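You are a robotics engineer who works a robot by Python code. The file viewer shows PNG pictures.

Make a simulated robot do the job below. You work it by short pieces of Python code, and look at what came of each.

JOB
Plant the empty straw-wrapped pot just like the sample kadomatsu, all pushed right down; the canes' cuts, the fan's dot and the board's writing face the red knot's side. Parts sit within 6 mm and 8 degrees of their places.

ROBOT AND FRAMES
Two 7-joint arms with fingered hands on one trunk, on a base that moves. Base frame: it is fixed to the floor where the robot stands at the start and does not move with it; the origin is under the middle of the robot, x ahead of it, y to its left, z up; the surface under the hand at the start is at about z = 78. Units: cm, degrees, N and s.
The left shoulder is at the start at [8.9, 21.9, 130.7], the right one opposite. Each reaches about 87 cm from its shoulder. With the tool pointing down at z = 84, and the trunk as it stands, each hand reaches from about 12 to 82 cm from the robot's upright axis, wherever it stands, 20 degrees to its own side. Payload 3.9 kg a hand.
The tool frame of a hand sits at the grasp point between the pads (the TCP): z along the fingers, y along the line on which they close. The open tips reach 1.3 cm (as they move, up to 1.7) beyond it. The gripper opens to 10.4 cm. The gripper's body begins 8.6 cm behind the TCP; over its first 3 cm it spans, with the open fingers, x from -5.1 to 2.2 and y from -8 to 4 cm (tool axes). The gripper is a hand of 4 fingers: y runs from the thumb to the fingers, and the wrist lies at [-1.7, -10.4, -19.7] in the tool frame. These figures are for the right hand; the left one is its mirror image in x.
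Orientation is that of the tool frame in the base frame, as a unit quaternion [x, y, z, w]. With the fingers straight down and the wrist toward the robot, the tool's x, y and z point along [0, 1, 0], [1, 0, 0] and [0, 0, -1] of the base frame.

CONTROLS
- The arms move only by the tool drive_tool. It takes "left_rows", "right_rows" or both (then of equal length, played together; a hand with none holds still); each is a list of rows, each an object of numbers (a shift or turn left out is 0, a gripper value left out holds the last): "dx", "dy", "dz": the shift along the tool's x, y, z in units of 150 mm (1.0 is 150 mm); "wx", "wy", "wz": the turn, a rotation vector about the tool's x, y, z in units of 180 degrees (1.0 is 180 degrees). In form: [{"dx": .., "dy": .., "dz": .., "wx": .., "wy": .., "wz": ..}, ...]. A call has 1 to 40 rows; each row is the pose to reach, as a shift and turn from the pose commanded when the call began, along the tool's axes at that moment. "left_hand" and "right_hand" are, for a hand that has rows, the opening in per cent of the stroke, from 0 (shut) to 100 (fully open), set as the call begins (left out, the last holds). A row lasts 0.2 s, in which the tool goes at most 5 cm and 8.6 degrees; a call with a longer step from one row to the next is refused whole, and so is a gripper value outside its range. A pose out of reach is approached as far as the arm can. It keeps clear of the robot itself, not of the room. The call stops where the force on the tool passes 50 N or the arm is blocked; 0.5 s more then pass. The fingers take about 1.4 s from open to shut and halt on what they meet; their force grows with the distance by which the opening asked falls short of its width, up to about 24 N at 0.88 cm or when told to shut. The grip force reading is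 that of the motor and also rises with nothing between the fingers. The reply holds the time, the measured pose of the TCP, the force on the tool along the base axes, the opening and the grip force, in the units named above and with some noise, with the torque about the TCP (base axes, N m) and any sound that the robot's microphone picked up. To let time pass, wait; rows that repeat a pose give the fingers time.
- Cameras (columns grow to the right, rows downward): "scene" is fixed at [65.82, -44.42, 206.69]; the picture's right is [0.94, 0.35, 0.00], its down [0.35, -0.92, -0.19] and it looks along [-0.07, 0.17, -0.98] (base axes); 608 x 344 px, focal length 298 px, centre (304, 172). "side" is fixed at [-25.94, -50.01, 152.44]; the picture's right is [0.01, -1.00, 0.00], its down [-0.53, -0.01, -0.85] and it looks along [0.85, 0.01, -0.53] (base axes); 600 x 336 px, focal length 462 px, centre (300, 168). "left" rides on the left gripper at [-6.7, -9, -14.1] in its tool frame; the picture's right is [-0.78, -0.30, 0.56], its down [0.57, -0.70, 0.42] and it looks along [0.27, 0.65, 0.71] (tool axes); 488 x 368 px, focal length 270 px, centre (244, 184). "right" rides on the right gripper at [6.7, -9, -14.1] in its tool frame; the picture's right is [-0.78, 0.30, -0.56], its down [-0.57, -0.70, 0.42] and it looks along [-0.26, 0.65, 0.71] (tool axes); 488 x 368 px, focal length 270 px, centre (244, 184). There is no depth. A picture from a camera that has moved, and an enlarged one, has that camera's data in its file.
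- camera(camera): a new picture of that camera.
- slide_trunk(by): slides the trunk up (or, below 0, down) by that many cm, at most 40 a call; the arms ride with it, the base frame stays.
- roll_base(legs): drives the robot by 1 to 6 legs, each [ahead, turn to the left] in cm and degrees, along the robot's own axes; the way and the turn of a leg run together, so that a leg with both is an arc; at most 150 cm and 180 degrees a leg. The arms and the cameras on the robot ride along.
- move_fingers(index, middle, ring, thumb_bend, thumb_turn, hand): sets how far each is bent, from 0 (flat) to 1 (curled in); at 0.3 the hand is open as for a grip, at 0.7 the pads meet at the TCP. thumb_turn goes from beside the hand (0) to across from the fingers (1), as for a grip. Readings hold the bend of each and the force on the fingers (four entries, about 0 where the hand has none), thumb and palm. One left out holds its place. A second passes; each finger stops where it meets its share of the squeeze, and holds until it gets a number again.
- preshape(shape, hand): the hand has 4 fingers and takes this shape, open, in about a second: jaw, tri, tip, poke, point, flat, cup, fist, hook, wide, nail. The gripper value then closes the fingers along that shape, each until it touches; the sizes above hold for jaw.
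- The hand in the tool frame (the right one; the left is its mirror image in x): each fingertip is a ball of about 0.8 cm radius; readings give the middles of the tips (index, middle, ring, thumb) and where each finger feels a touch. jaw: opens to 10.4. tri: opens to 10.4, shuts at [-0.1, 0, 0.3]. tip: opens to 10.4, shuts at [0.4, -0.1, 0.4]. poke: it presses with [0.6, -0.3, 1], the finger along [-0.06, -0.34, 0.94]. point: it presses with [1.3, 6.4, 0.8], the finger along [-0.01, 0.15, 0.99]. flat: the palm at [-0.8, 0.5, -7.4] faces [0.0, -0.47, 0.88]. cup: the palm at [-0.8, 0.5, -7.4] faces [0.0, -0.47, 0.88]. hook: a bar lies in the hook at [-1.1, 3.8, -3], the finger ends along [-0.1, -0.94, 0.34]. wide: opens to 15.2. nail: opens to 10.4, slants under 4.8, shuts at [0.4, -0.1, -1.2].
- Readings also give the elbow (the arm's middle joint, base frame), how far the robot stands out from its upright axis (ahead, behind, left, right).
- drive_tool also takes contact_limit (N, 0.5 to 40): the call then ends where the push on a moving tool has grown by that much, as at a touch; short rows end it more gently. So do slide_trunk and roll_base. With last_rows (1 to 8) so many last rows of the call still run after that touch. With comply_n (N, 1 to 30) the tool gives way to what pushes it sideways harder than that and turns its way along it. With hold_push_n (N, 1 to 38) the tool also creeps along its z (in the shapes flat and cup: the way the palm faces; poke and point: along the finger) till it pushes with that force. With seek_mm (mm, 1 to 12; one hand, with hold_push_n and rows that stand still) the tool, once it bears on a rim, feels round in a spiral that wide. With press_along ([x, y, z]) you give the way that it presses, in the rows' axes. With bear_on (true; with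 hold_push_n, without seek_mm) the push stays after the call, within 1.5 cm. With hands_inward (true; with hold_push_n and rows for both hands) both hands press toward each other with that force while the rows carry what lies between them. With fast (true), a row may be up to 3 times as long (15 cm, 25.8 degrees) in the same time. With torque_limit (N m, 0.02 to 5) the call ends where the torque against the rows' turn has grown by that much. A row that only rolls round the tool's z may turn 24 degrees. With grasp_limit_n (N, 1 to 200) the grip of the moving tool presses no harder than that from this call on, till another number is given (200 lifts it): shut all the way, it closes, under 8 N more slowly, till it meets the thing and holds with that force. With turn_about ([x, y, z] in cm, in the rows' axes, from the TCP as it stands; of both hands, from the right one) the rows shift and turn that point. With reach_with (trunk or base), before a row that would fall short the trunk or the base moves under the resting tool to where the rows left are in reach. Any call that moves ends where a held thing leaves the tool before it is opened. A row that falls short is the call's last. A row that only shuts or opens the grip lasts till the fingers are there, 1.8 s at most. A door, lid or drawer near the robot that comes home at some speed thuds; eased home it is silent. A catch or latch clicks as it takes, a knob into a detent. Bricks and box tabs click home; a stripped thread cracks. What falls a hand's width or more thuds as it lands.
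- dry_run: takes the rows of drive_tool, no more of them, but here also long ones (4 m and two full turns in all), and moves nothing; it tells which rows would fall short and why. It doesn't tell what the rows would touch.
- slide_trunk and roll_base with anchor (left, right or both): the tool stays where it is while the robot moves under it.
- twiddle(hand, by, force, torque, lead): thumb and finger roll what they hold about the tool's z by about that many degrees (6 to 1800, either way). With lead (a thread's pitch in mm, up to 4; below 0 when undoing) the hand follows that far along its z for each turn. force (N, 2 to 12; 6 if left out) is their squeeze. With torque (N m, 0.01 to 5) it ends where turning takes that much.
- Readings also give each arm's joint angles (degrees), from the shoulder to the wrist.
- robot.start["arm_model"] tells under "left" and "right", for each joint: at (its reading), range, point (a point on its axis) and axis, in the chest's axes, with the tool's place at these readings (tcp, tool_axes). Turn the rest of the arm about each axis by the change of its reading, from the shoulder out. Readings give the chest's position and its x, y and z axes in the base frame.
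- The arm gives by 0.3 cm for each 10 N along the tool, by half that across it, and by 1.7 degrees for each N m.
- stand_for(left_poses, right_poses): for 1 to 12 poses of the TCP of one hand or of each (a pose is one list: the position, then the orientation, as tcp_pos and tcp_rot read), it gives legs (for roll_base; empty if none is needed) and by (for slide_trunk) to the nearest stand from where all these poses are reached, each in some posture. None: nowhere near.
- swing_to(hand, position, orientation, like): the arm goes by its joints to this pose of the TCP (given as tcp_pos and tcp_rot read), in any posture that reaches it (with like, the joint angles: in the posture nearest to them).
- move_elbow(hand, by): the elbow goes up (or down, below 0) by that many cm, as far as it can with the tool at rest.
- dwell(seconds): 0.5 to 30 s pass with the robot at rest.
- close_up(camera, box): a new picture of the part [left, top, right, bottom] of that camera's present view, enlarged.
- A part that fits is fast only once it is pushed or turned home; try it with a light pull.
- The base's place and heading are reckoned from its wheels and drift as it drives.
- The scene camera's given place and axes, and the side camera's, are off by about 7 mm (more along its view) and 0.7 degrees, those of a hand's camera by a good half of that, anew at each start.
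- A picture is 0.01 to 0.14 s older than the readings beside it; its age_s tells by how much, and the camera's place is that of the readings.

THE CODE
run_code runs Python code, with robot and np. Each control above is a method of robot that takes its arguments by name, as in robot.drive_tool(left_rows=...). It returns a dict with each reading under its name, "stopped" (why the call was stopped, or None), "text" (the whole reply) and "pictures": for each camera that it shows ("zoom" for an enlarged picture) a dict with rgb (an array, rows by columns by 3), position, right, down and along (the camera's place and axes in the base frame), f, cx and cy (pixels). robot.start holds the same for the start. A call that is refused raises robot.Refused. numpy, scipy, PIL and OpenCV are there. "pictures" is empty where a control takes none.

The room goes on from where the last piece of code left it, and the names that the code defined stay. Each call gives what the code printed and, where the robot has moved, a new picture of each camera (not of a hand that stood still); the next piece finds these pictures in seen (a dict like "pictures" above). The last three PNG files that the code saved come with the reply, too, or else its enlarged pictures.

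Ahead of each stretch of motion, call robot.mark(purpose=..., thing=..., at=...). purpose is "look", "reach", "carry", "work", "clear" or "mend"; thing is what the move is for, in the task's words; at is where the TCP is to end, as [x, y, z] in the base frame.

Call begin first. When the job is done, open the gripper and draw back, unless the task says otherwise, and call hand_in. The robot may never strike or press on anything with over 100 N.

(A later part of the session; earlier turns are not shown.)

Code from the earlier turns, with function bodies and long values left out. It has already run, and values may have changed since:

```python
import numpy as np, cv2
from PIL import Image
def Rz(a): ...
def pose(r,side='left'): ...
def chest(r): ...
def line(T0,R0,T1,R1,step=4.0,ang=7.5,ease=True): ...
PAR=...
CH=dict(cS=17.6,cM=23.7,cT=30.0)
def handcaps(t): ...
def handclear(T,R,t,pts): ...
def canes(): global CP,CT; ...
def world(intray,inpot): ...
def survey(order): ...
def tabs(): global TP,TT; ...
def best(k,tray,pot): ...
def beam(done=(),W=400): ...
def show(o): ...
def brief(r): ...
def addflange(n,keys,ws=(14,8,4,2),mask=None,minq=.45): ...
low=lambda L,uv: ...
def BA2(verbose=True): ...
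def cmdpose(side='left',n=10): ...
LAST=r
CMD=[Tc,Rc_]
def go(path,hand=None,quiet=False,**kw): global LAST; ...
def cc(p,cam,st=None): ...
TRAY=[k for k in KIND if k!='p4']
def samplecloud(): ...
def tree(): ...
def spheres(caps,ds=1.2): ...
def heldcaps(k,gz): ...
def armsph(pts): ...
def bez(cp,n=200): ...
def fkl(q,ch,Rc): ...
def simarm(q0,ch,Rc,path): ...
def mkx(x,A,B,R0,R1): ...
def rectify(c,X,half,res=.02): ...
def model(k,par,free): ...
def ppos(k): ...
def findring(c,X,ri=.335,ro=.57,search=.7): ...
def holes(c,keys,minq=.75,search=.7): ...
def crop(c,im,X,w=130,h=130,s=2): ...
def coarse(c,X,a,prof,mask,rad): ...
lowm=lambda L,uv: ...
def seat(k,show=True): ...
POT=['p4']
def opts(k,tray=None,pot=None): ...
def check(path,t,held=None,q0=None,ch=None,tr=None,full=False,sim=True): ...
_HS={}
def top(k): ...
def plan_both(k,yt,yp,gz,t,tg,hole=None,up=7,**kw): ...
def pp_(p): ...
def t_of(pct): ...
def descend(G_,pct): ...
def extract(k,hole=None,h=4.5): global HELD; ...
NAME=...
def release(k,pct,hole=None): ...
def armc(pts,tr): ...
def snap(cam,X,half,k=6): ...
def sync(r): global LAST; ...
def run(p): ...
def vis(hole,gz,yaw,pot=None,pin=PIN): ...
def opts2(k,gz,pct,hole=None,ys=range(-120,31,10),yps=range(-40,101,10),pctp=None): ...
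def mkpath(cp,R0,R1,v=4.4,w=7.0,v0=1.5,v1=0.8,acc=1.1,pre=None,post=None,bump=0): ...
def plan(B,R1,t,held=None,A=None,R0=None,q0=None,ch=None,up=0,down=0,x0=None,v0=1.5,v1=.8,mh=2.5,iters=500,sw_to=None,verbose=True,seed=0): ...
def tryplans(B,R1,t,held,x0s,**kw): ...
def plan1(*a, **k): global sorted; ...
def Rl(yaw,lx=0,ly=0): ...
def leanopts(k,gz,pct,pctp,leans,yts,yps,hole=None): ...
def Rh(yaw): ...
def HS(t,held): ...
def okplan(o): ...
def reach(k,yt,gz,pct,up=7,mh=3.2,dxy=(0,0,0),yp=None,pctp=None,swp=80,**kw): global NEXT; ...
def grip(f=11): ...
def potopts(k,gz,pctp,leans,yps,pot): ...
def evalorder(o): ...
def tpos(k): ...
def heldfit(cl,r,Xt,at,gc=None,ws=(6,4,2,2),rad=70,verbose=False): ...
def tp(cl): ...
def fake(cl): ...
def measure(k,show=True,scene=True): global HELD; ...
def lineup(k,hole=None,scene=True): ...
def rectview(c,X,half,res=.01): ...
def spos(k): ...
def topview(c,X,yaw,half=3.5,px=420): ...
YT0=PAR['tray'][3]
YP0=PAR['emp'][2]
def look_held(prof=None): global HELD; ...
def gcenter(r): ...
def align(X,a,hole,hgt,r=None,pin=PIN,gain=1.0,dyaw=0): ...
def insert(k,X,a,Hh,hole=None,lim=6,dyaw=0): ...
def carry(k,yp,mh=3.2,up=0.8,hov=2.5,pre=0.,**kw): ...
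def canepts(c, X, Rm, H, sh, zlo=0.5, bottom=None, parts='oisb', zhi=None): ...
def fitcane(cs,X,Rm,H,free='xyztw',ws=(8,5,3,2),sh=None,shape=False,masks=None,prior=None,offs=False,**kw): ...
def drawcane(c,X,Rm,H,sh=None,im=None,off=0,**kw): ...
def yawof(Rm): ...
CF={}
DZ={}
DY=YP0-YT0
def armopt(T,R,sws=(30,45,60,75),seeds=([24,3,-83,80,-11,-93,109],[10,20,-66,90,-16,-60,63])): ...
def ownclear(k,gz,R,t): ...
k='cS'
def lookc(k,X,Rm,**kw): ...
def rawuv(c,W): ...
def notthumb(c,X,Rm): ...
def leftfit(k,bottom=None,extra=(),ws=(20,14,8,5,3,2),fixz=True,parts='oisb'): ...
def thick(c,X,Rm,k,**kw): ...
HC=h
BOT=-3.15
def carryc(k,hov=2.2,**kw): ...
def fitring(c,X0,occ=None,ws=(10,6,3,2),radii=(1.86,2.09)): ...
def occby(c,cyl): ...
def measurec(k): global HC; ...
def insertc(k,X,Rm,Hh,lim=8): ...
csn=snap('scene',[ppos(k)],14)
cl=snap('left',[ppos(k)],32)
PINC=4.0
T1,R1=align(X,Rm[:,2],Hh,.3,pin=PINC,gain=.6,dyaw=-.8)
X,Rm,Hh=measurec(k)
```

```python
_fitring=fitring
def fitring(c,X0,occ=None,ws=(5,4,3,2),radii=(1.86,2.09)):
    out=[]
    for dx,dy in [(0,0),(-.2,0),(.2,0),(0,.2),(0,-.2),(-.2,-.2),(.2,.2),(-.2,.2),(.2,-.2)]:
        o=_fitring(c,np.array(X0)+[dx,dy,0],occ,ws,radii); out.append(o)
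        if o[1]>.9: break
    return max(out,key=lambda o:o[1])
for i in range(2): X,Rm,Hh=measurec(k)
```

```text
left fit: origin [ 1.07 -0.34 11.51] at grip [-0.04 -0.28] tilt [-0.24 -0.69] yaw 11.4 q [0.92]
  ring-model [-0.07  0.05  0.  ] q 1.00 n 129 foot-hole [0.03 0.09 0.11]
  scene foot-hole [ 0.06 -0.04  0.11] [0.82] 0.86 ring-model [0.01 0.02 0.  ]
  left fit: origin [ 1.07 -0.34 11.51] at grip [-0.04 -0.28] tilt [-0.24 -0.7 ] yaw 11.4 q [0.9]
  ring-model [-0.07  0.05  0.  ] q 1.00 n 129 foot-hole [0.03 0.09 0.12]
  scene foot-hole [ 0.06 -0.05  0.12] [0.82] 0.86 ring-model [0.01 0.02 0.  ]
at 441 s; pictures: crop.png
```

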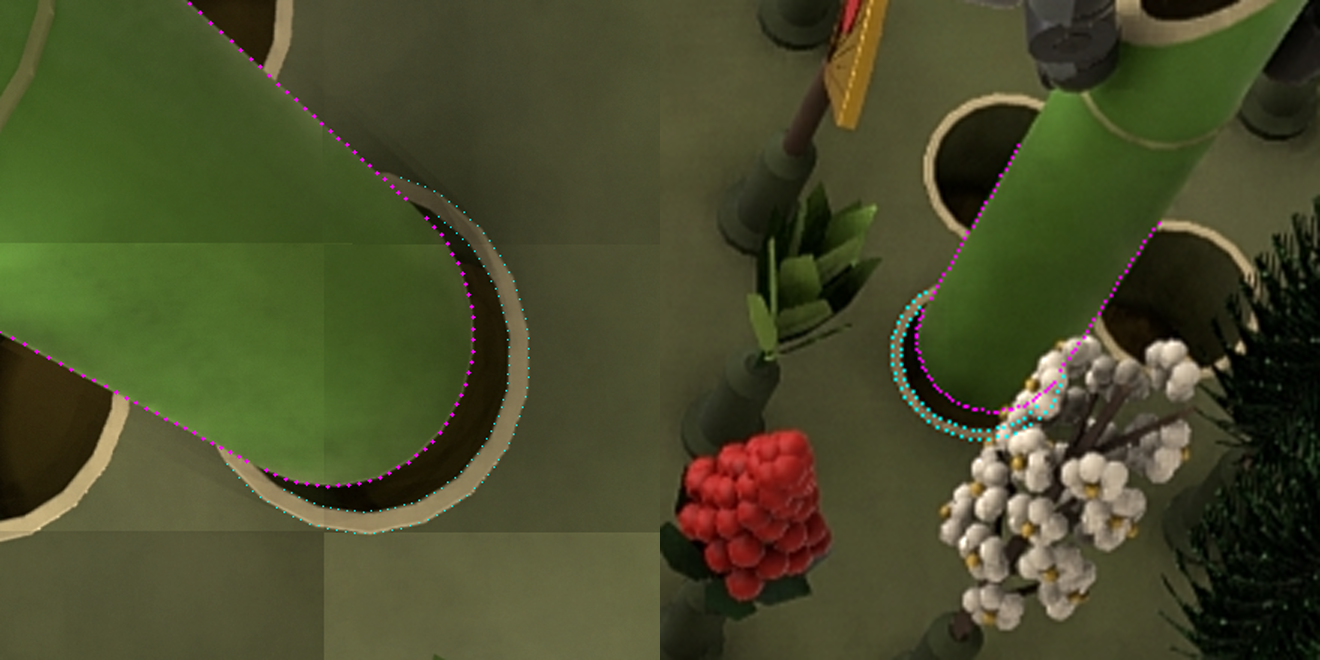

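```python
def insertc(k,X,Rm,Hh,lim=8,bias=(0,0,0)):
    a=Rm[:,2]; d=X-a*PINC-Hh; assert np.linalg.norm(d[:2])<.3
    robot.mark(purpose='work',thing=NAME[k]+', pushed down into its hole',at=(CMD[0]+ppos(k)-X).tolist())
    T1,R1=align(X,a,Hh+bias,min(.2,d[2]-.1),pin=PINC,gain=0); T2,R2=align(X,a,Hh+bias,-PINC-.7,pin=PINC,gain=0)
    r=go([(T1,R1)]+line(T1,R1,T2,R2,step=.4,ease=False),contact_limit=lim)
    T,R=pose(LAST); h=(T+R@HC[0])[2]-PAR['pot'][0]; print('  origin height by arm %.2f'%h); return h
h=insertc(k,X,Rm,Hh)
cl,X,Rm,h2=leftfit(k,fixz=False); print(X-ppos(k))
Image.fromarray(thick(cl,X,Rm,k)).save('held.png')
```

```text
cmd [79.19 25.8  97.8 ] 0.12
t444.4 stop: stopped in row 13 (left hand): the force on the tool changed by as much as was asked; the commanded pose now lies on the row's line, as far along as the tool got | tcp [79.24 25.89 98.04] yaw 32.8 z [ 0.06 -0.07 -1.  ] F [-0.8, -0.1, 2.3] M [-0.02, 0.05, -0.01] gap 2.57 grip 14.9 [8.4, 7.0, 0.0, 0.1, 14.5, 0.1]
    q [-34.3, 35.0, 24.1, 84.8, 25.0, -36.4, 44.3] elbow [36.77, 12.54, 128.43] sw 63 clear 13.4 chest z 147.9
     ["left joints allow a turn about the tool's z of: [20.0, -130.0]", "stopped in row 13 (left hand): the force on the tool changed by as much as was asked; the commanded pose now lies on the row's line, as far along as the tool got"]
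  origin height by arm -0.05
  left fit: origin [ 1.01 -0.5  11.62] at grip [ 0.04 -0.17] tilt [0.53 0.73] yaw 9.6 q [0.79]
[-0.02 -0.08 -0.09]
at 444 s; pictures: scene, left, side, held.png
```

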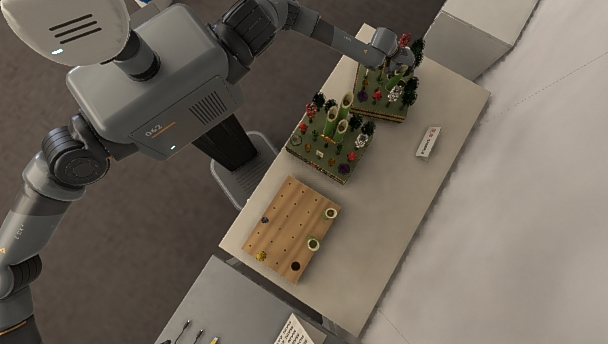

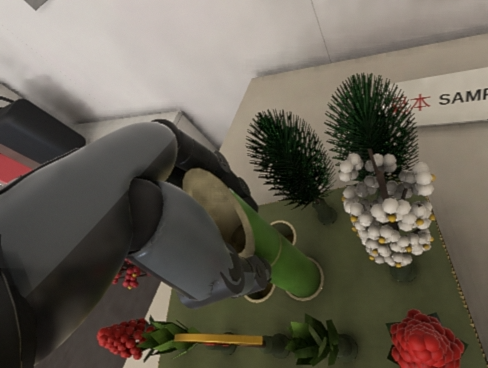

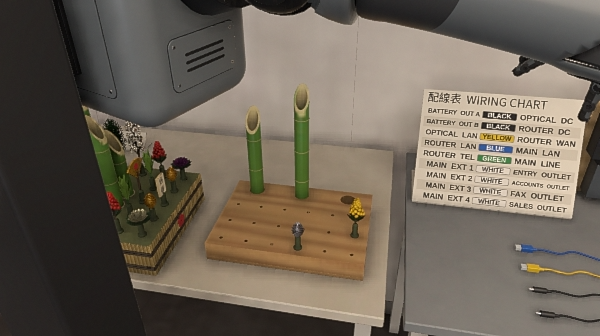

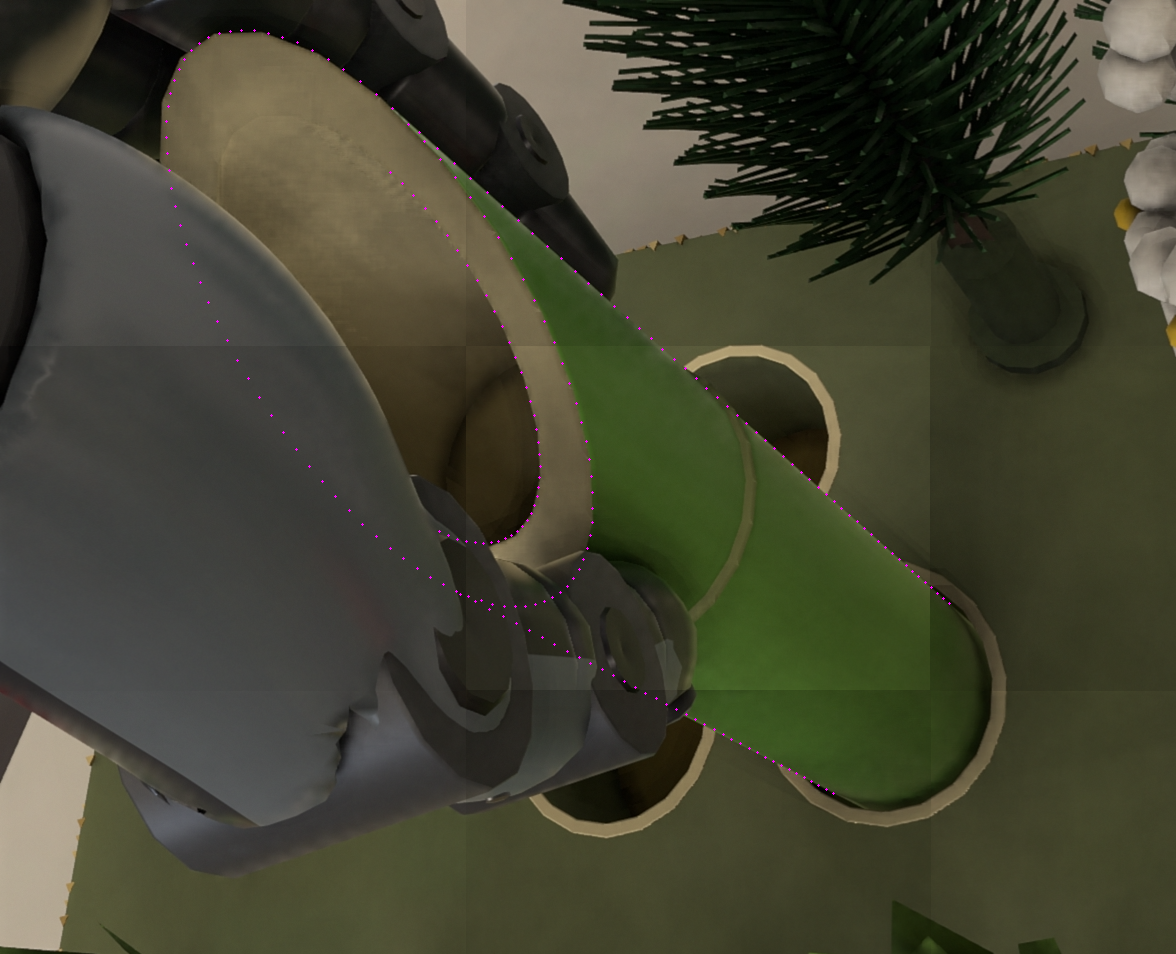

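```python
def releasec(k,pct):
    robot.mark(purpose='clear',thing=NAME[k],at=(CMD[0]+[0,0,8]).tolist())
    go([],hand=pct); POT.append(k)
    T,R=pose(LAST); cl=snap('left',[ppos(k),ppos(k)+[0,0,CH[k]]],35)
    X,Rm,_,q,_=fitcane([cl],ppos(k),Rz(YP0),CH[k],ws=(20,14,8,5,3,2),masks=[notthumb(cl,ppos(k),Rz(YP0))],zlo=.7)
    print('  after release',X-ppos(k),'tilt',np.degrees(Rm[:2,2]).round(1),'yaw %.1f'%(yawof(Rm)-YP0),q)
releasec('cS',47)
k='cM'; gz=round(CH[k]+DZ[k]-6.15,2)
ch,Rc=chest(LAST); tr=tree()
for lean in [(0,0),(0,-5),(0,5)]:
  for y in (-10,0,10):
    R=Rl(y,*lean)
    d={j:min(handclear(ppos(k)+[0,0,gz+h],Rl(y+DY,*lean),t_of(47),world([],[j])) for h in(0,2,5,8)) for j in POT}; s=sorted(d.items(),key=lambda v:v[1])[:2]
    print(lean,y,'own %.1f %s'%ownclear(k,gz,R,2.4),'| pot',' '.join('%s %.1f'%v for v in s),'|',armopt(tpos(k)+[0,0,gz],R,(35,60)),'|',armopt(ppos(k)+[0,0,gz],Rl(y+DY,*lean),(70,),([-41,31,30,88,50,-34,-1],)))
```

```text
t446.1 stop: None | tcp [79.19 25.83 97.86] yaw 32.8 z [ 0.06 -0.07 -1.  ] F [-0.2, -1.1, 0.5] M [-0.01, 0.01, 0.02] gap 4.85 grip 0.0 [0.1, 0.0, 0.0, 0.1, 0.0, 0.0]
    q [-34.3, 34.9, 24.0, 84.8, 24.9, -36.3, 44.3] elbow [36.77, 12.54, 128.43] sw 63 clear 13.4 chest z 148.0
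     ["left joints allow a turn about the tool's z of: [20.0, -130.0]"]
  after release [ 0.05 -0.17 -0.13] tilt [0.4 1.1] yaw 0.1 [0.74]
(0, 0) -10 own 0.4 [ 3.1 -0.1 -3.4] | pot p2 2.0 cS 2.5 | sw35 e0.0 m40(j4) a7 el104 j6 -73 | sw59 e0.0 m37(j4) a5 el107 j6 -73 | sw70 e0.0 m25(j1) a19 el86 j6 -41
(0, 0) 0 own 0.4 [-1.   2.9 -0.9] | pot p2 1.9 cS 3.0 | sw35 e0.0 m35(j6) a6 el102 j6 -80 | sw60 e0.0 m34(j6) a5 el105 j6 -81 | sw70 e0.0 m25(j1) a19 el88 j6 -40
(0, 0) 10 own 0.4 [-1.   2.9 -0.9] | pot p2 2.0 cS 3.5 | sw35 e0.0 m28(j6) a6 el99 j6 -87 | sw60 e0.0 m27(j6) a6 el103 j6 -88 | sw70 e0.0 m25(j1) a19 el89 j6 -42
(0, -5) -10 own 0.3 [-1.6  2.9 -6.2] | pot p2 1.9 cS 2.5 | sw34 e0.0 m39(j4) a7 el105 j6 -67 | sw60 e0.0 m36(j4) a5 el108 j6 -68 | sw69 e0.0 m26(j1) a19 el83 j6 -42
(0, -5) 0 own 0.3 [-1.6  2.9 -6.2] | pot p2 1.9 cS 3.0 | sw35 e0.0 m40(j6) a7 el103 j6 -75 | sw59 e0.0 m37(j4) a5 el107 j6 -75 | sw70 e0.0 m25(j1) a19 el86 j6 -40
(0, -5) 10 own 0.3 [-1.6  2.9 -6.2] | pot p2 1.9 cS 3.5 | sw35 e0.0 m33(j6) a6 el102 j6 -82 | sw60 e0.0 m31(j6) a5 el105 j6 -83 | sw70 e0.0 m24(j1) a19 el88 j6 -40
(0, 5) -10 own 0.1 [ 3.1 -0.1 -3.4] | pot p2 2.0 cS 2.5 | sw35 e0.0 m37(j6) a6 el102 j6 -78 | sw60 e0.0 m36(j6) a5 el105 j6 -79 | sw70 e0.0 m25(j1) a19 el88 j6 -40
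(0, 5) 0 own 0.2 [ 3.1 -0.1 -3.4] | pot p2 2.0 cS 3.0 | sw35 e0.0 m30(j6) a6 el99 j6 -85 | sw60 e0.0 m29(j6) a6 el103 j6 -86 | sw69 e0.0 m25(j1) a19 el89 j6 -41
(0, 5) 10 own 0.4 [-1.   2.9 -0.9] | pot p2 2.1 cS 3.5 | sw35 e0.0 m23(j6) a6 el97 j6 -92 | sw60 e0.0 m23(j6) a6 el101 j6 -92 | sw70 e0.0 m25(j1) a18 el90 j6 -45
at 446 s; pictures: scene, left, side, 1363_zoom.png, 1364_zoom.png, 1365_zoom.png
```

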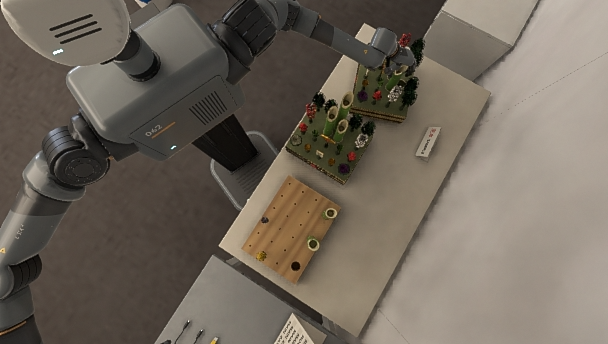

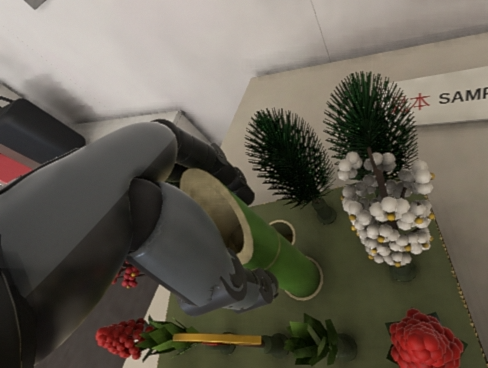

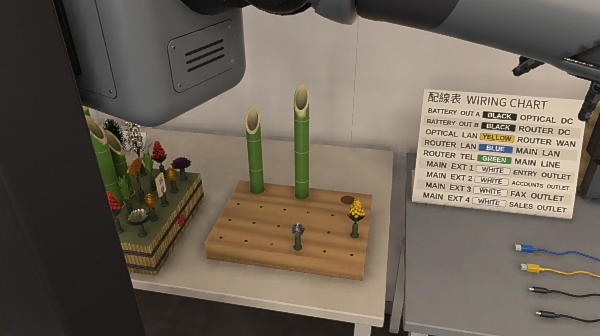

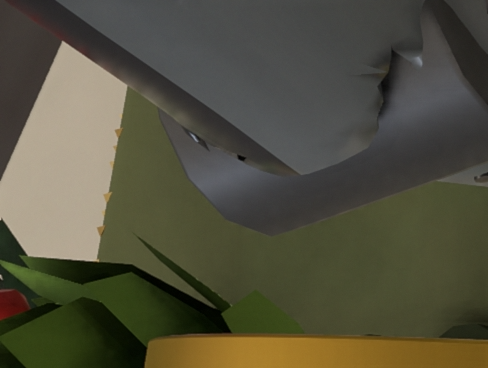

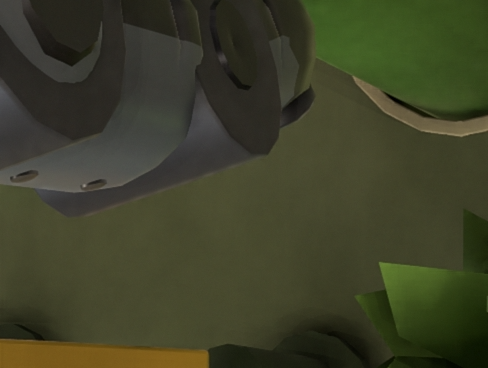

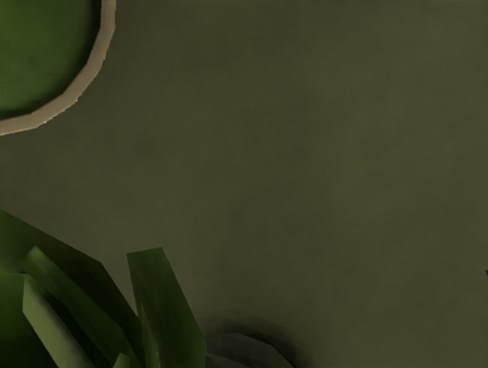

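```python
LEAN=(0,-3); yt=0; G_=tpos(k)+[0,0,gz]
p,o=plan(G_,Rh(yt),round(t_of(50),1),up=7.5,down=CH[k]-gz+2.5,mh=3.2,sw_to=35); pp_(p); print(o['hand'].round(1),o['arm'].round(1))
TRAY.remove(k)
try:
    p2,o2=plan(ppos(k)+[0,0,gz],Rh(yt+DY),2.7,(k,gz),A=G_,R0=Rh(yt),q0=o['q'],up=PINC+2,down=PINC+2.2,mh=3.2,sw_to=80); pp_(p2)
    print(o2['Q'].round()[::3],o2['hand'].round(1))
finally: TRAY.append(k)
Image.fromarray(np.zeros((8,8,3),np.uint8)).save('z.png')
```

```text
plan cost 22.6 n=20 hand 0.5 viol 0.0 arm 6.7 err 0.00 sw 32 sv 0.50 dq 8 margins [ 22.  51. 102.   9. 134.  25.  88.] q [  4.  28. -45. 102. -14. -76.  84.] x [  1.  -0.  81. -11. 124.  81.  -8. 114.  -0.]
(79,26,100) (79,26,103) (79,25,106) (79,21,108) (80,17,110) (80,13,112) (80,9,113) (80,5,114) (80,1,115) (80,-3,115) (79,-7,116) (79,-12,115) (78,-16,115) (78,-20,114) (77,-24,113) (76,-28,112) (75,-31,111) (75,-33,111) (74,-35,110) (74,-36,109)
[0.9 1.  1.5 3.7 7.  7.7 7.7 7.7 7.7 7.7 7.7 7.7 7.7 7.7 7.7 7.7 5.7 3.8 2.7 2.  0.9 0.9 0.5] [8.7 8.7 8.7 8.7 8.7 8.7 8.7 8.7 8.7 8.7 8.7 8.7 8.7 8.7 8.5 7.9 7.3 6.9 6.7 6.7 7.  7.3 7.5]
plan cost 32.6 n=26 hand 1.2 viol 0.0 arm 6.8 err 0.01 sw 70 sv 0.27 dq 10 margins [12. 51. 86. 13. 94. 31. 89.] q [-41.  42.  33.  87.  51. -40.  15.] x [ -3.  22.  93.  -1. 114.  85.  41. 143. -27.]
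(74,-36,102) (74,-36,105) (75,-34,108) (76,-30,110) (78,-27,111) (79,-23,113) (80,-19,114) (81,-15,115) (82,-11,117) (83,-7,118) (83,-3,120) (84,1,121) (84,4,123) (84,8,125) (84,12,126) (84,16,127) (84,20,129) (83,24,130) (82,28,130) (80,31,127) (79,31,123) (79,31,119) (78,31,116) (78,31,113) (78,31,111) (78,31,110)
[[  4.  28. -44. 106. -13. -79.  83.]
 [ -0.  40. -34. 123.  -0. -78.  68.]
 [-17.  59. -10. 131.  24. -62.  51.]
 [-37.  65.  18. 130.  46. -54.  37.]
 [-48.  61.  39. 125.  59. -57.  28.]
 [-51.  58.  53. 116.  66. -63.  23.]
 [-53.  57.  61. 103.  70. -66.  17.]
 [-52.  47.  50. 101.  61. -54.  18.]
 [-47.  44.  41.  96.  54. -47.  18.]
 [-43.  42.  35.  90.  52. -42.  16.]] [7.7 7.7 7.7 7.7 6.3 3.9 3.4 4.5 4.8 3.8 3.8 3.7 5.5 6.1 3.7 3.4 4.9 4.1 3.8 2.8 1.7 1.5 1.3 1.2 1.2 1.2 1.2 1.2 1.2]
at 446 s; pictures: z.png
```

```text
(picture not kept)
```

```python
NEXT=o2['x']
robot.mark(purpose='reach',thing=NAME[k]+' in the tray',at=G_.tolist())
run(p)
r=go(line(*CMD,G_,CMD[1],step=.5,ease=False),hand=52,contact_limit=4); assert r['stopped'] is None
grip(20)
T,R=pose(LAST); HC=[R.T@(CF[k]-T),R.T@Rz(YT0)]; print(HC[0])
cl,X,Rm,h=leftfit(k); print(X-CF[k]); HC=h
cr,cs_,cl=lookc(k,CF[k],Rz(YT0))
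```

```text
t450.7 stop: None | tcp [ 73.99 -35.85 109.13] yaw 0.0 z [ 0.   -0.05 -1.  ] F [-0.5, 0.3, 0.2] M [-0.02, 0.02, -0.01] gap 4.85 grip 0.0 [0.0, 0.0, 0.1, 0.0, 0.1, 0.1]
    q [5.4, 27.6, -40.5, 115.8, -11.2, -89.2, 77.0] elbow [51.06, -1.43, 121.56] sw 30 clear 5.6 chest z 148.0
     ["left joints allow a turn about the tool's z of: [270.0, -50.0]"]
t454.6 stop: None | tcp [ 74.06 -35.76 100.28] yaw 0.0 z [ 0.   -0.05 -1.  ] F [-0.4, 0.6, 0.4] M [0.04, 0.02, 0.0] gap 5.33 grip 0.0 [0.0, 0.1, 0.0, 0.0, 0.0, 0.0]
    q [3.4, 26.4, -44.1, 102.3, -15.3, -76.1, 83.2] elbow [49.72, -1.44, 121.44] sw 30 clear 6.2 chest z 148.0
     ["left joints allow a turn about the tool's z of: [90.0, -80.0]"]
t457.0 stop: None | tcp [ 74.09 -35.75 100.26] yaw 0.0 z [ 0.   -0.05 -1.  ] F [-0.2, 0.5, -0.1] M [0.01, 0.0, -0.01] gap 2.48 grip 20.5 [9.3, 9.3, 0.0, 0.0, 18.3, 0.0]
    q [3.4, 26.4, -44.2, 102.2, -15.4, -76.1, 83.3] elbow [49.72, -1.44, 121.44] sw 30 clear 6.2 chest z 148.0
     ["left joints allow a turn about the tool's z of: [90.0, -80.0]"]
  tips [[-0.84, 1.86, 0.37], [1.09, 1.9, 0.4], [2.98, -0.58, -6.22], [0.08, -2.47, 0.34]] touch [[-0.61, 1.43, 0.41], [0.81, 1.42, 0.34], None, [0.03, -1.76, 0.29]] (array([ 0.17, -0.19,  0.37]), np.float64(2.283098719643532))
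[ 0.98 -0.01 17.58]
  left fit: origin [ 1.07 -0.34 17.59] at grip [ 0.16 -0.24] tilt [ 0.13 -0.09] yaw -11.8 q [0.85]
[-0.26  0.18 -0.06]
at 457 s; pictures: scene, left, side, held.png
```

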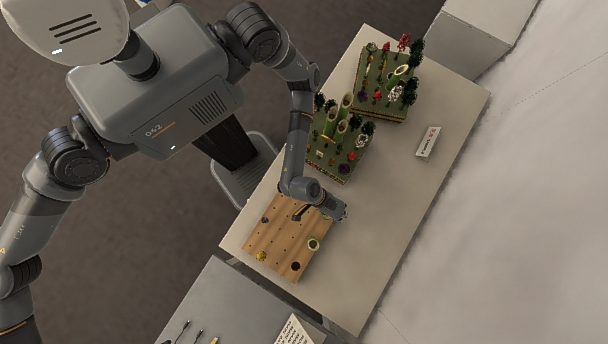

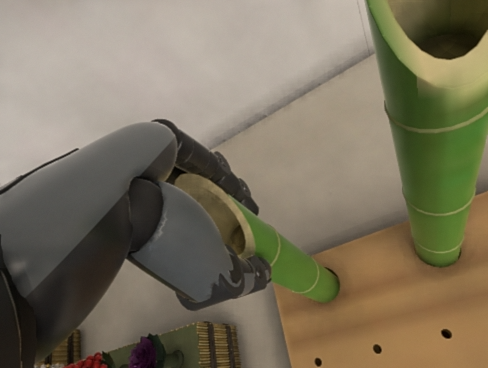

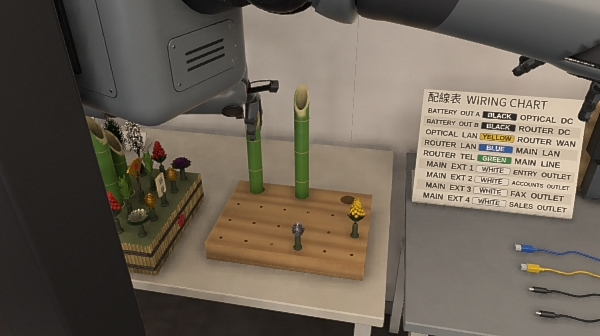

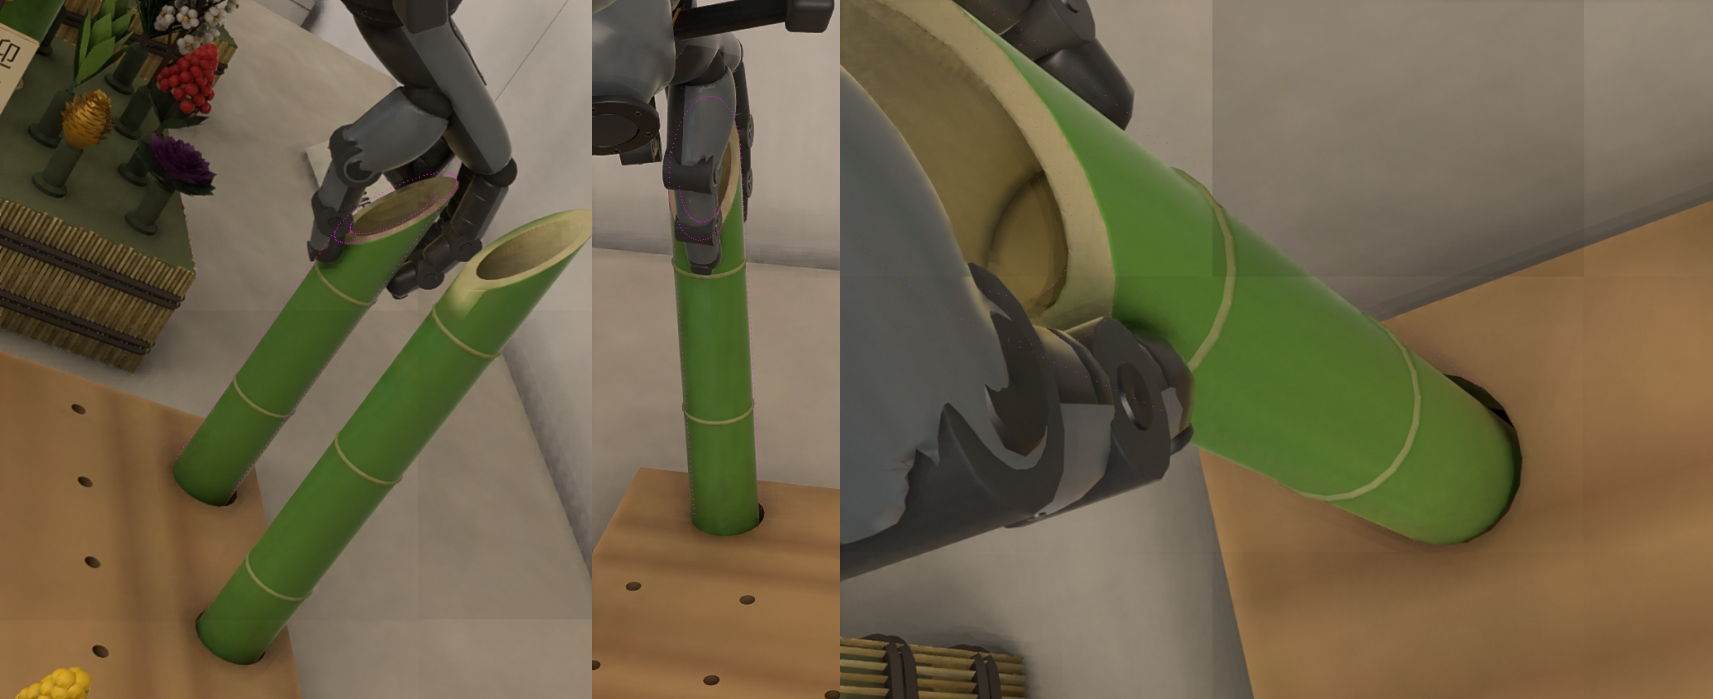

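```python
robot.mark(purpose='carry',thing=NAME[k],at=(ppos(k)+[0,0,gz]).tolist())
r=go(line(*CMD,CMD[0]+[0,0,5.0],CMD[1],step=.5,ease=False),contact_limit=9); assert r['stopped'] is None
TRAY.remove(k)
cl,X,Rm,h=leftfit(k,bottom=BOT); HC=h
Image.fromarray(thick(cl,X,Rm,k,bottom=BOT,zlo=BOT+.6)).save('held.png')
assert abs(np.degrees(Rm[:2,2])).max()<4
carryc(k,sw_to=80,hov=1.8)
X,Rm,Hh=measurec(k)
```

```text
t459.4 stop: None | tcp [ 74.16 -35.69 105.1 ] yaw 0.0 z [ 0.   -0.05 -1.  ] F [0.1, 0.0, -1.1] M [0.01, -0.02, 0.0] gap 2.45 grip 19.6 [10.0, 9.3, 0.0, 0.0, 18.8, 0.1]
    q [4.1, 27.6, -42.1, 110.4, -12.9, -83.2, 79.7] elbow [50.2, -1.18, 121.46] sw 30 clear 6.1 chest z 148.1
     ["left joints allow a turn about the tool's z of: [270.0, -60.0]"]
  left fit: origin [ 0.85 -0.36 17.59] at grip [ 0.13 -0.23] tilt [0.24 0.67] yaw -11.1 q [0.86]
plan cost 31.7 n=25 hand 1.2 viol 0.0 arm 7.0 err 0.01 sw 69 sv 0.28 dq 10 margins [13. 51. 87. 12. 96. 30. 94.] q [-40.  41.  33.  87.  47. -40.  19.] x [ -6.  25.  88.  -9. 112.  90.  40. 141. -35.]
(74,-36,107) (75,-34,109) (76,-32,110) (77,-28,112) (78,-24,113) (79,-20,114) (80,-16,116) (81,-12,117) (82,-8,119) (83,-4,120) (83,-1,122) (84,3,123) (84,7,125) (84,11,126) (84,15,127) (84,20,129) (84,24,130) (83,28,130) (81,30,127) (80,31,123) (79,31,119) (79,31,116) (79,31,113) (78,31,111) (78,31,110)
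[7.7 7.7 7.7 7.3 4.5 3.3 4.1 4.2 3.6 3.9 3.3 4.8 6.8 4.  3.3 4.3 4.1 3.5 2.5 1.7 1.5 1.4 1.3 1.3 1.3 1.2 1.2 1.2]
t464.9 stop: None | tcp [ 78.47  30.53 109.85] yaw 21.5 z [ 0.02 -0.04 -1.  ] F [0.9, 0.1, -1.1] M [0.0, -0.01, 0.02] gap 2.42 grip 20.0 [10.7, 9.5, 0.0, 0.1, 18.0, 0.0]
    q [-40.6, 38.7, 42.5, 94.9, 47.9, -50.4, 15.7] elbow [35.54, 15.16, 131.8] sw 62 clear 21.4 chest z 148.1
     ["left joints allow a turn about the tool's z of: [90.0, -150.0]"]
  left fit: origin [ 0.81 -0.29 17.59] at grip [ 0.11 -0.24] tilt [-0.48  0.03] yaw 11.2 q [0.8]
  ring-model [0.05 0.03 0.  ] q 1.00 n 135 foot-hole [ 0.22 -0.    1.79]
  scene foot-hole [ 0.25 -0.16  1.79] [0.6] 1.00 ring-model [0.   0.01 0.  ]
at 465 s; pictures: scene, left, side, held.png, crop.png
```

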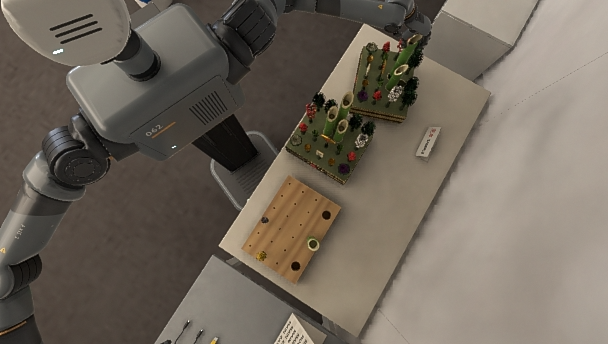

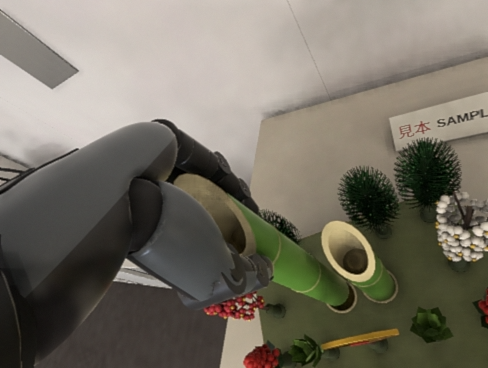

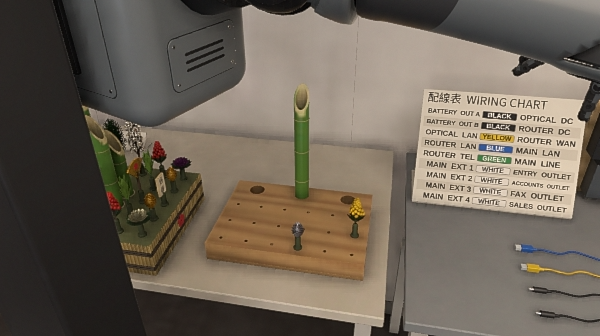

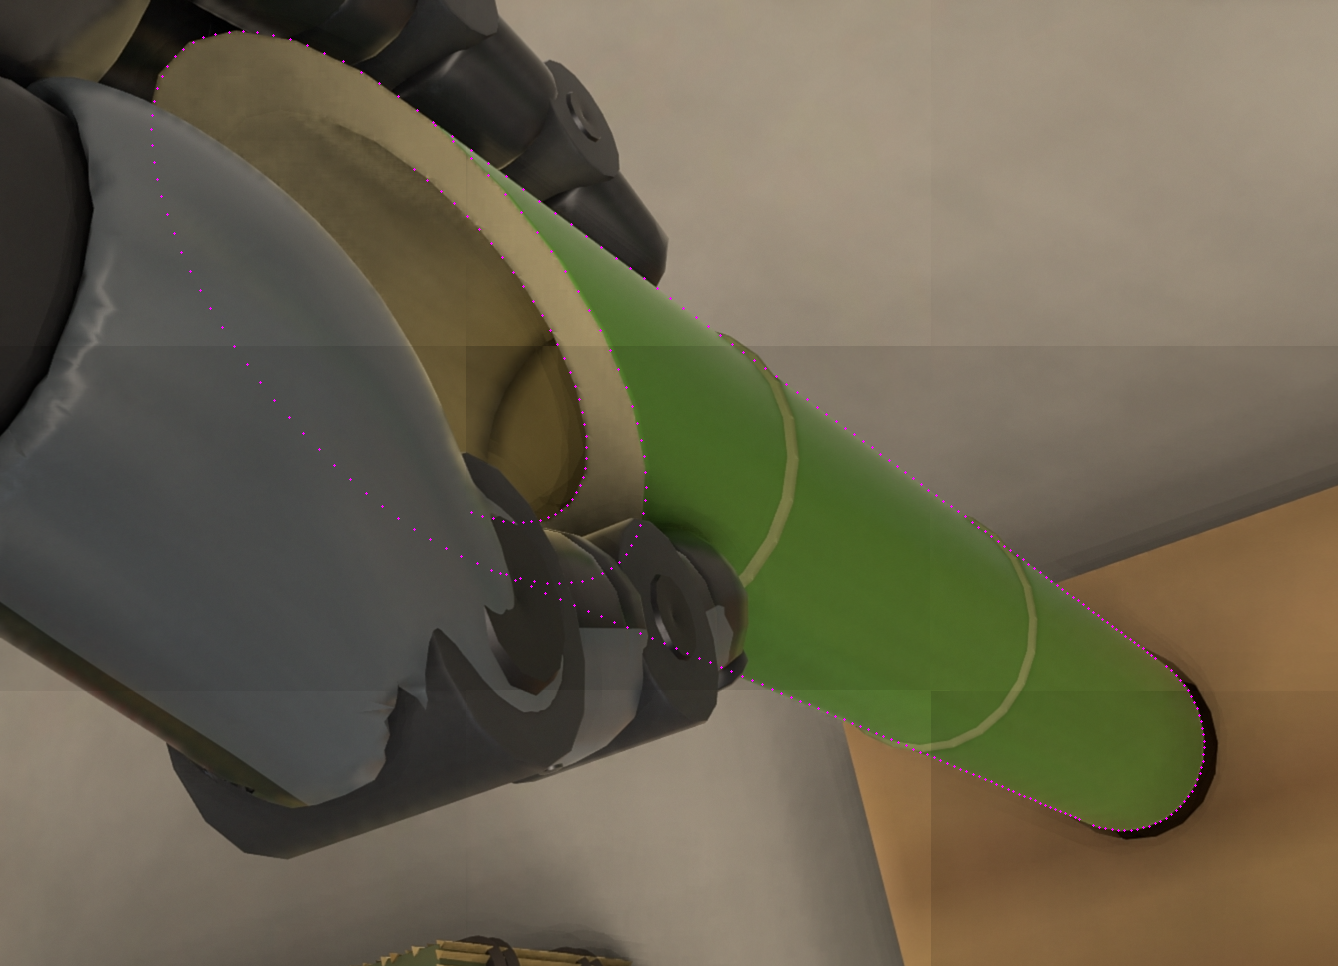

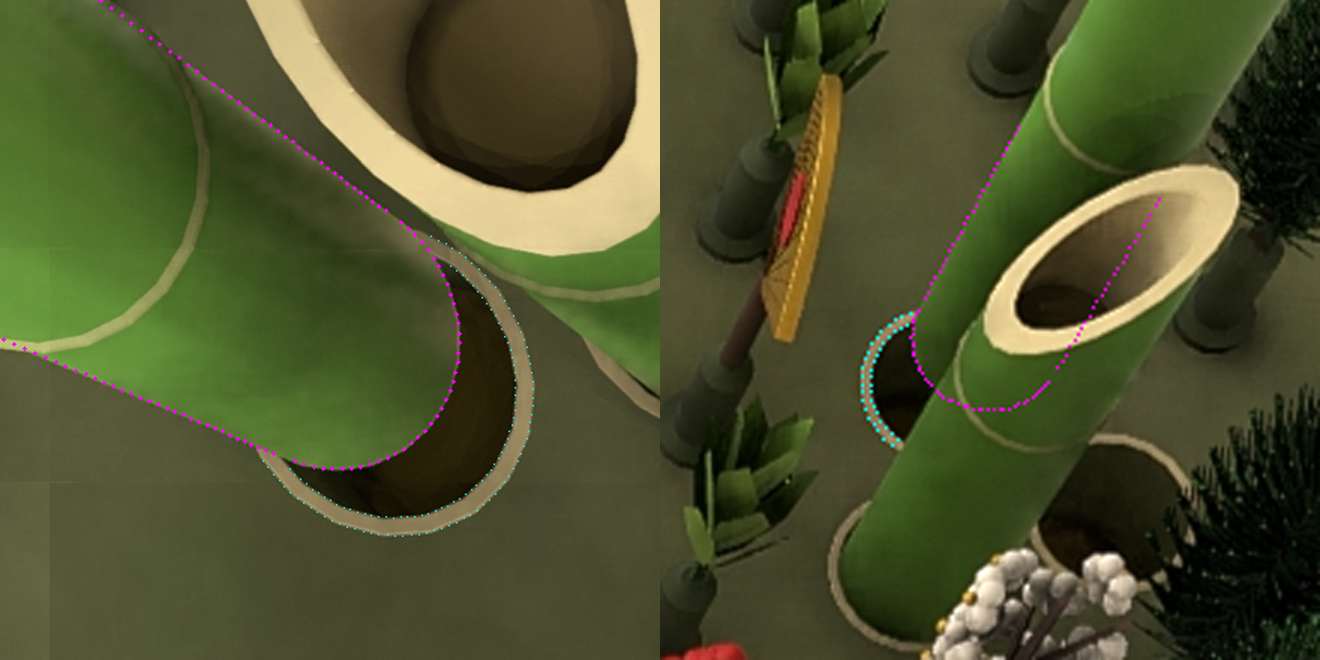

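```python
T1,R1=align(X,Rm[:,2],Hh,.4,pin=PINC,gain=0); go(line(*CMD,T1,R1,step=.6,ang=2))
X,Rm,Hh=measurec(k)
```

```text
t465.9 stop: None | tcp [ 78.47  30.71 108.44] yaw 21.5 z [ 0.03 -0.04 -1.  ] F [-0.5, 0.6, -1.5] M [-0.07, -0.01, -0.02] gap 2.41 grip 19.8 [10.1, 10.0, 0.0, 0.0, 18.1, 0.0]
    q [-39.8, 38.0, 41.4, 93.5, 47.2, -48.9, 15.1] elbow [35.35, 15.05, 130.93] sw 62 clear 20.8 chest z 148.1
     ["left joints allow a turn about the tool's z of: [80.0, -150.0]"]
  left fit: origin [ 0.87 -0.26 17.59] at grip [ 0.11 -0.29] tilt [-0.67 -0.31] yaw 10.7 q [0.9]
  ring-model [ 0.04 -0.04  0.  ] q 1.00 n 132 foot-hole [0.07 0.11 0.45]
  scene foot-hole [ 0.1  -0.05  0.45] [0.54] 1.00 ring-model [0.   0.01 0.  ]
at 466 s; pictures: scene, left, side, crop.png
```

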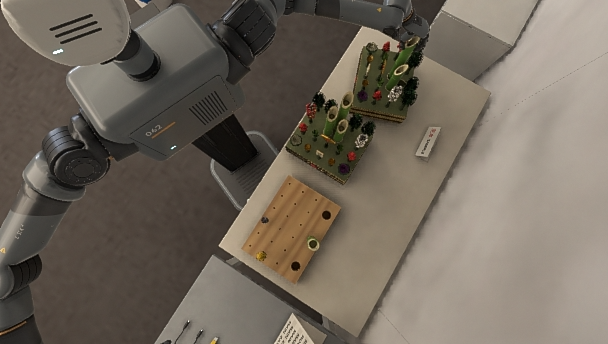

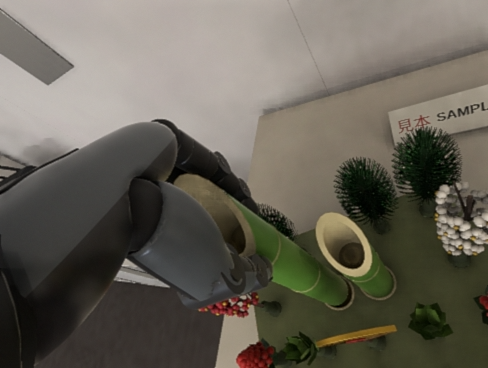

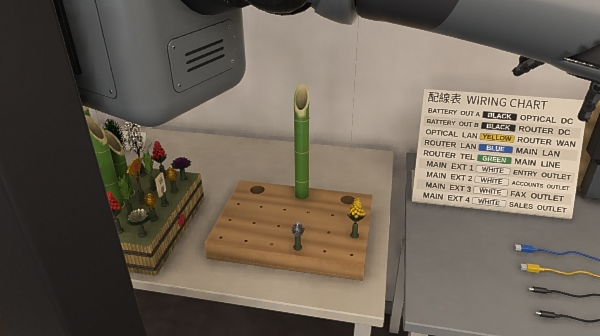

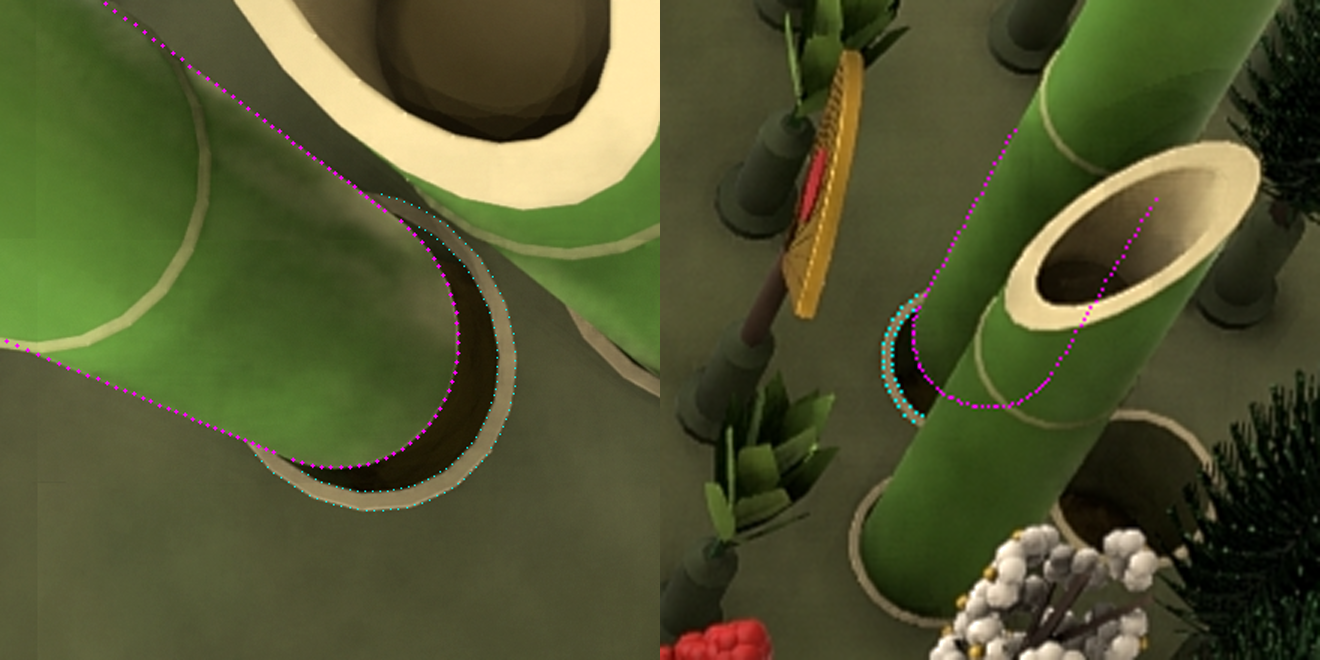

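```python
h=insertc(k,X,Rm,Hh)
cl,X,Rm,h2=leftfit(k,fixz=False); print(X-ppos(k))
if h<.3 and abs(yawof(Rm)-YP0)<4: releasec(k,47)
Image.fromarray(thick(cl,X,Rm,k)).save('held.png')
```

```text
t469.1 stop: None | tcp [ 78.06  30.56 103.92] yaw 21.5 z [ 0.03 -0.03 -1.  ] F [0.5, -1.0, 5.4] M [0.0, 0.01, 0.03] gap 2.43 grip 20.2 [10.1, 11.3, 0.1, 0.0, 18.9, 0.0]
    q [-36.2, 36.3, 37.6, 87.0, 45.4, -43.5, 12.7] elbow [36.51, 13.91, 129.58] sw 61 clear 18.6 chest z 148.1
     ["left joints allow a turn about the tool's z of: [70.0, -140.0]"]
  origin height by arm -0.22
  left fit: origin [ 0.73 -0.45 17.63] at grip [ 0.21 -0.2 ] tilt [-0.33  0.63] yaw 8.7 q [0.76]
[-0.07 -0.1  -0.22]
t471.9 stop: None | tcp [ 78.31  30.72 103.91] yaw 21.5 z [ 0.03 -0.03 -1.  ] F [-0.3, 1.2, -0.1] M [-0.01, 0.06, 0.01] gap 4.85 grip 0.1 [0.0, 0.0, 0.0, 0.0, 0.0, 0.1]
    q [-36.4, 36.3, 37.7, 87.3, 45.3, -43.6, 12.8] elbow [36.66, 13.78, 129.47] sw 61 clear 18.7 chest z 148.0
     ["left joints allow a turn about the tool's z of: [70.0, -140.0]"]
  after release [ 0.02 -0.08 -0.21] tilt [0.1 0.5] yaw -1.6 [0.83]
at 472 s; pictures: scene, left, side, held.png
```

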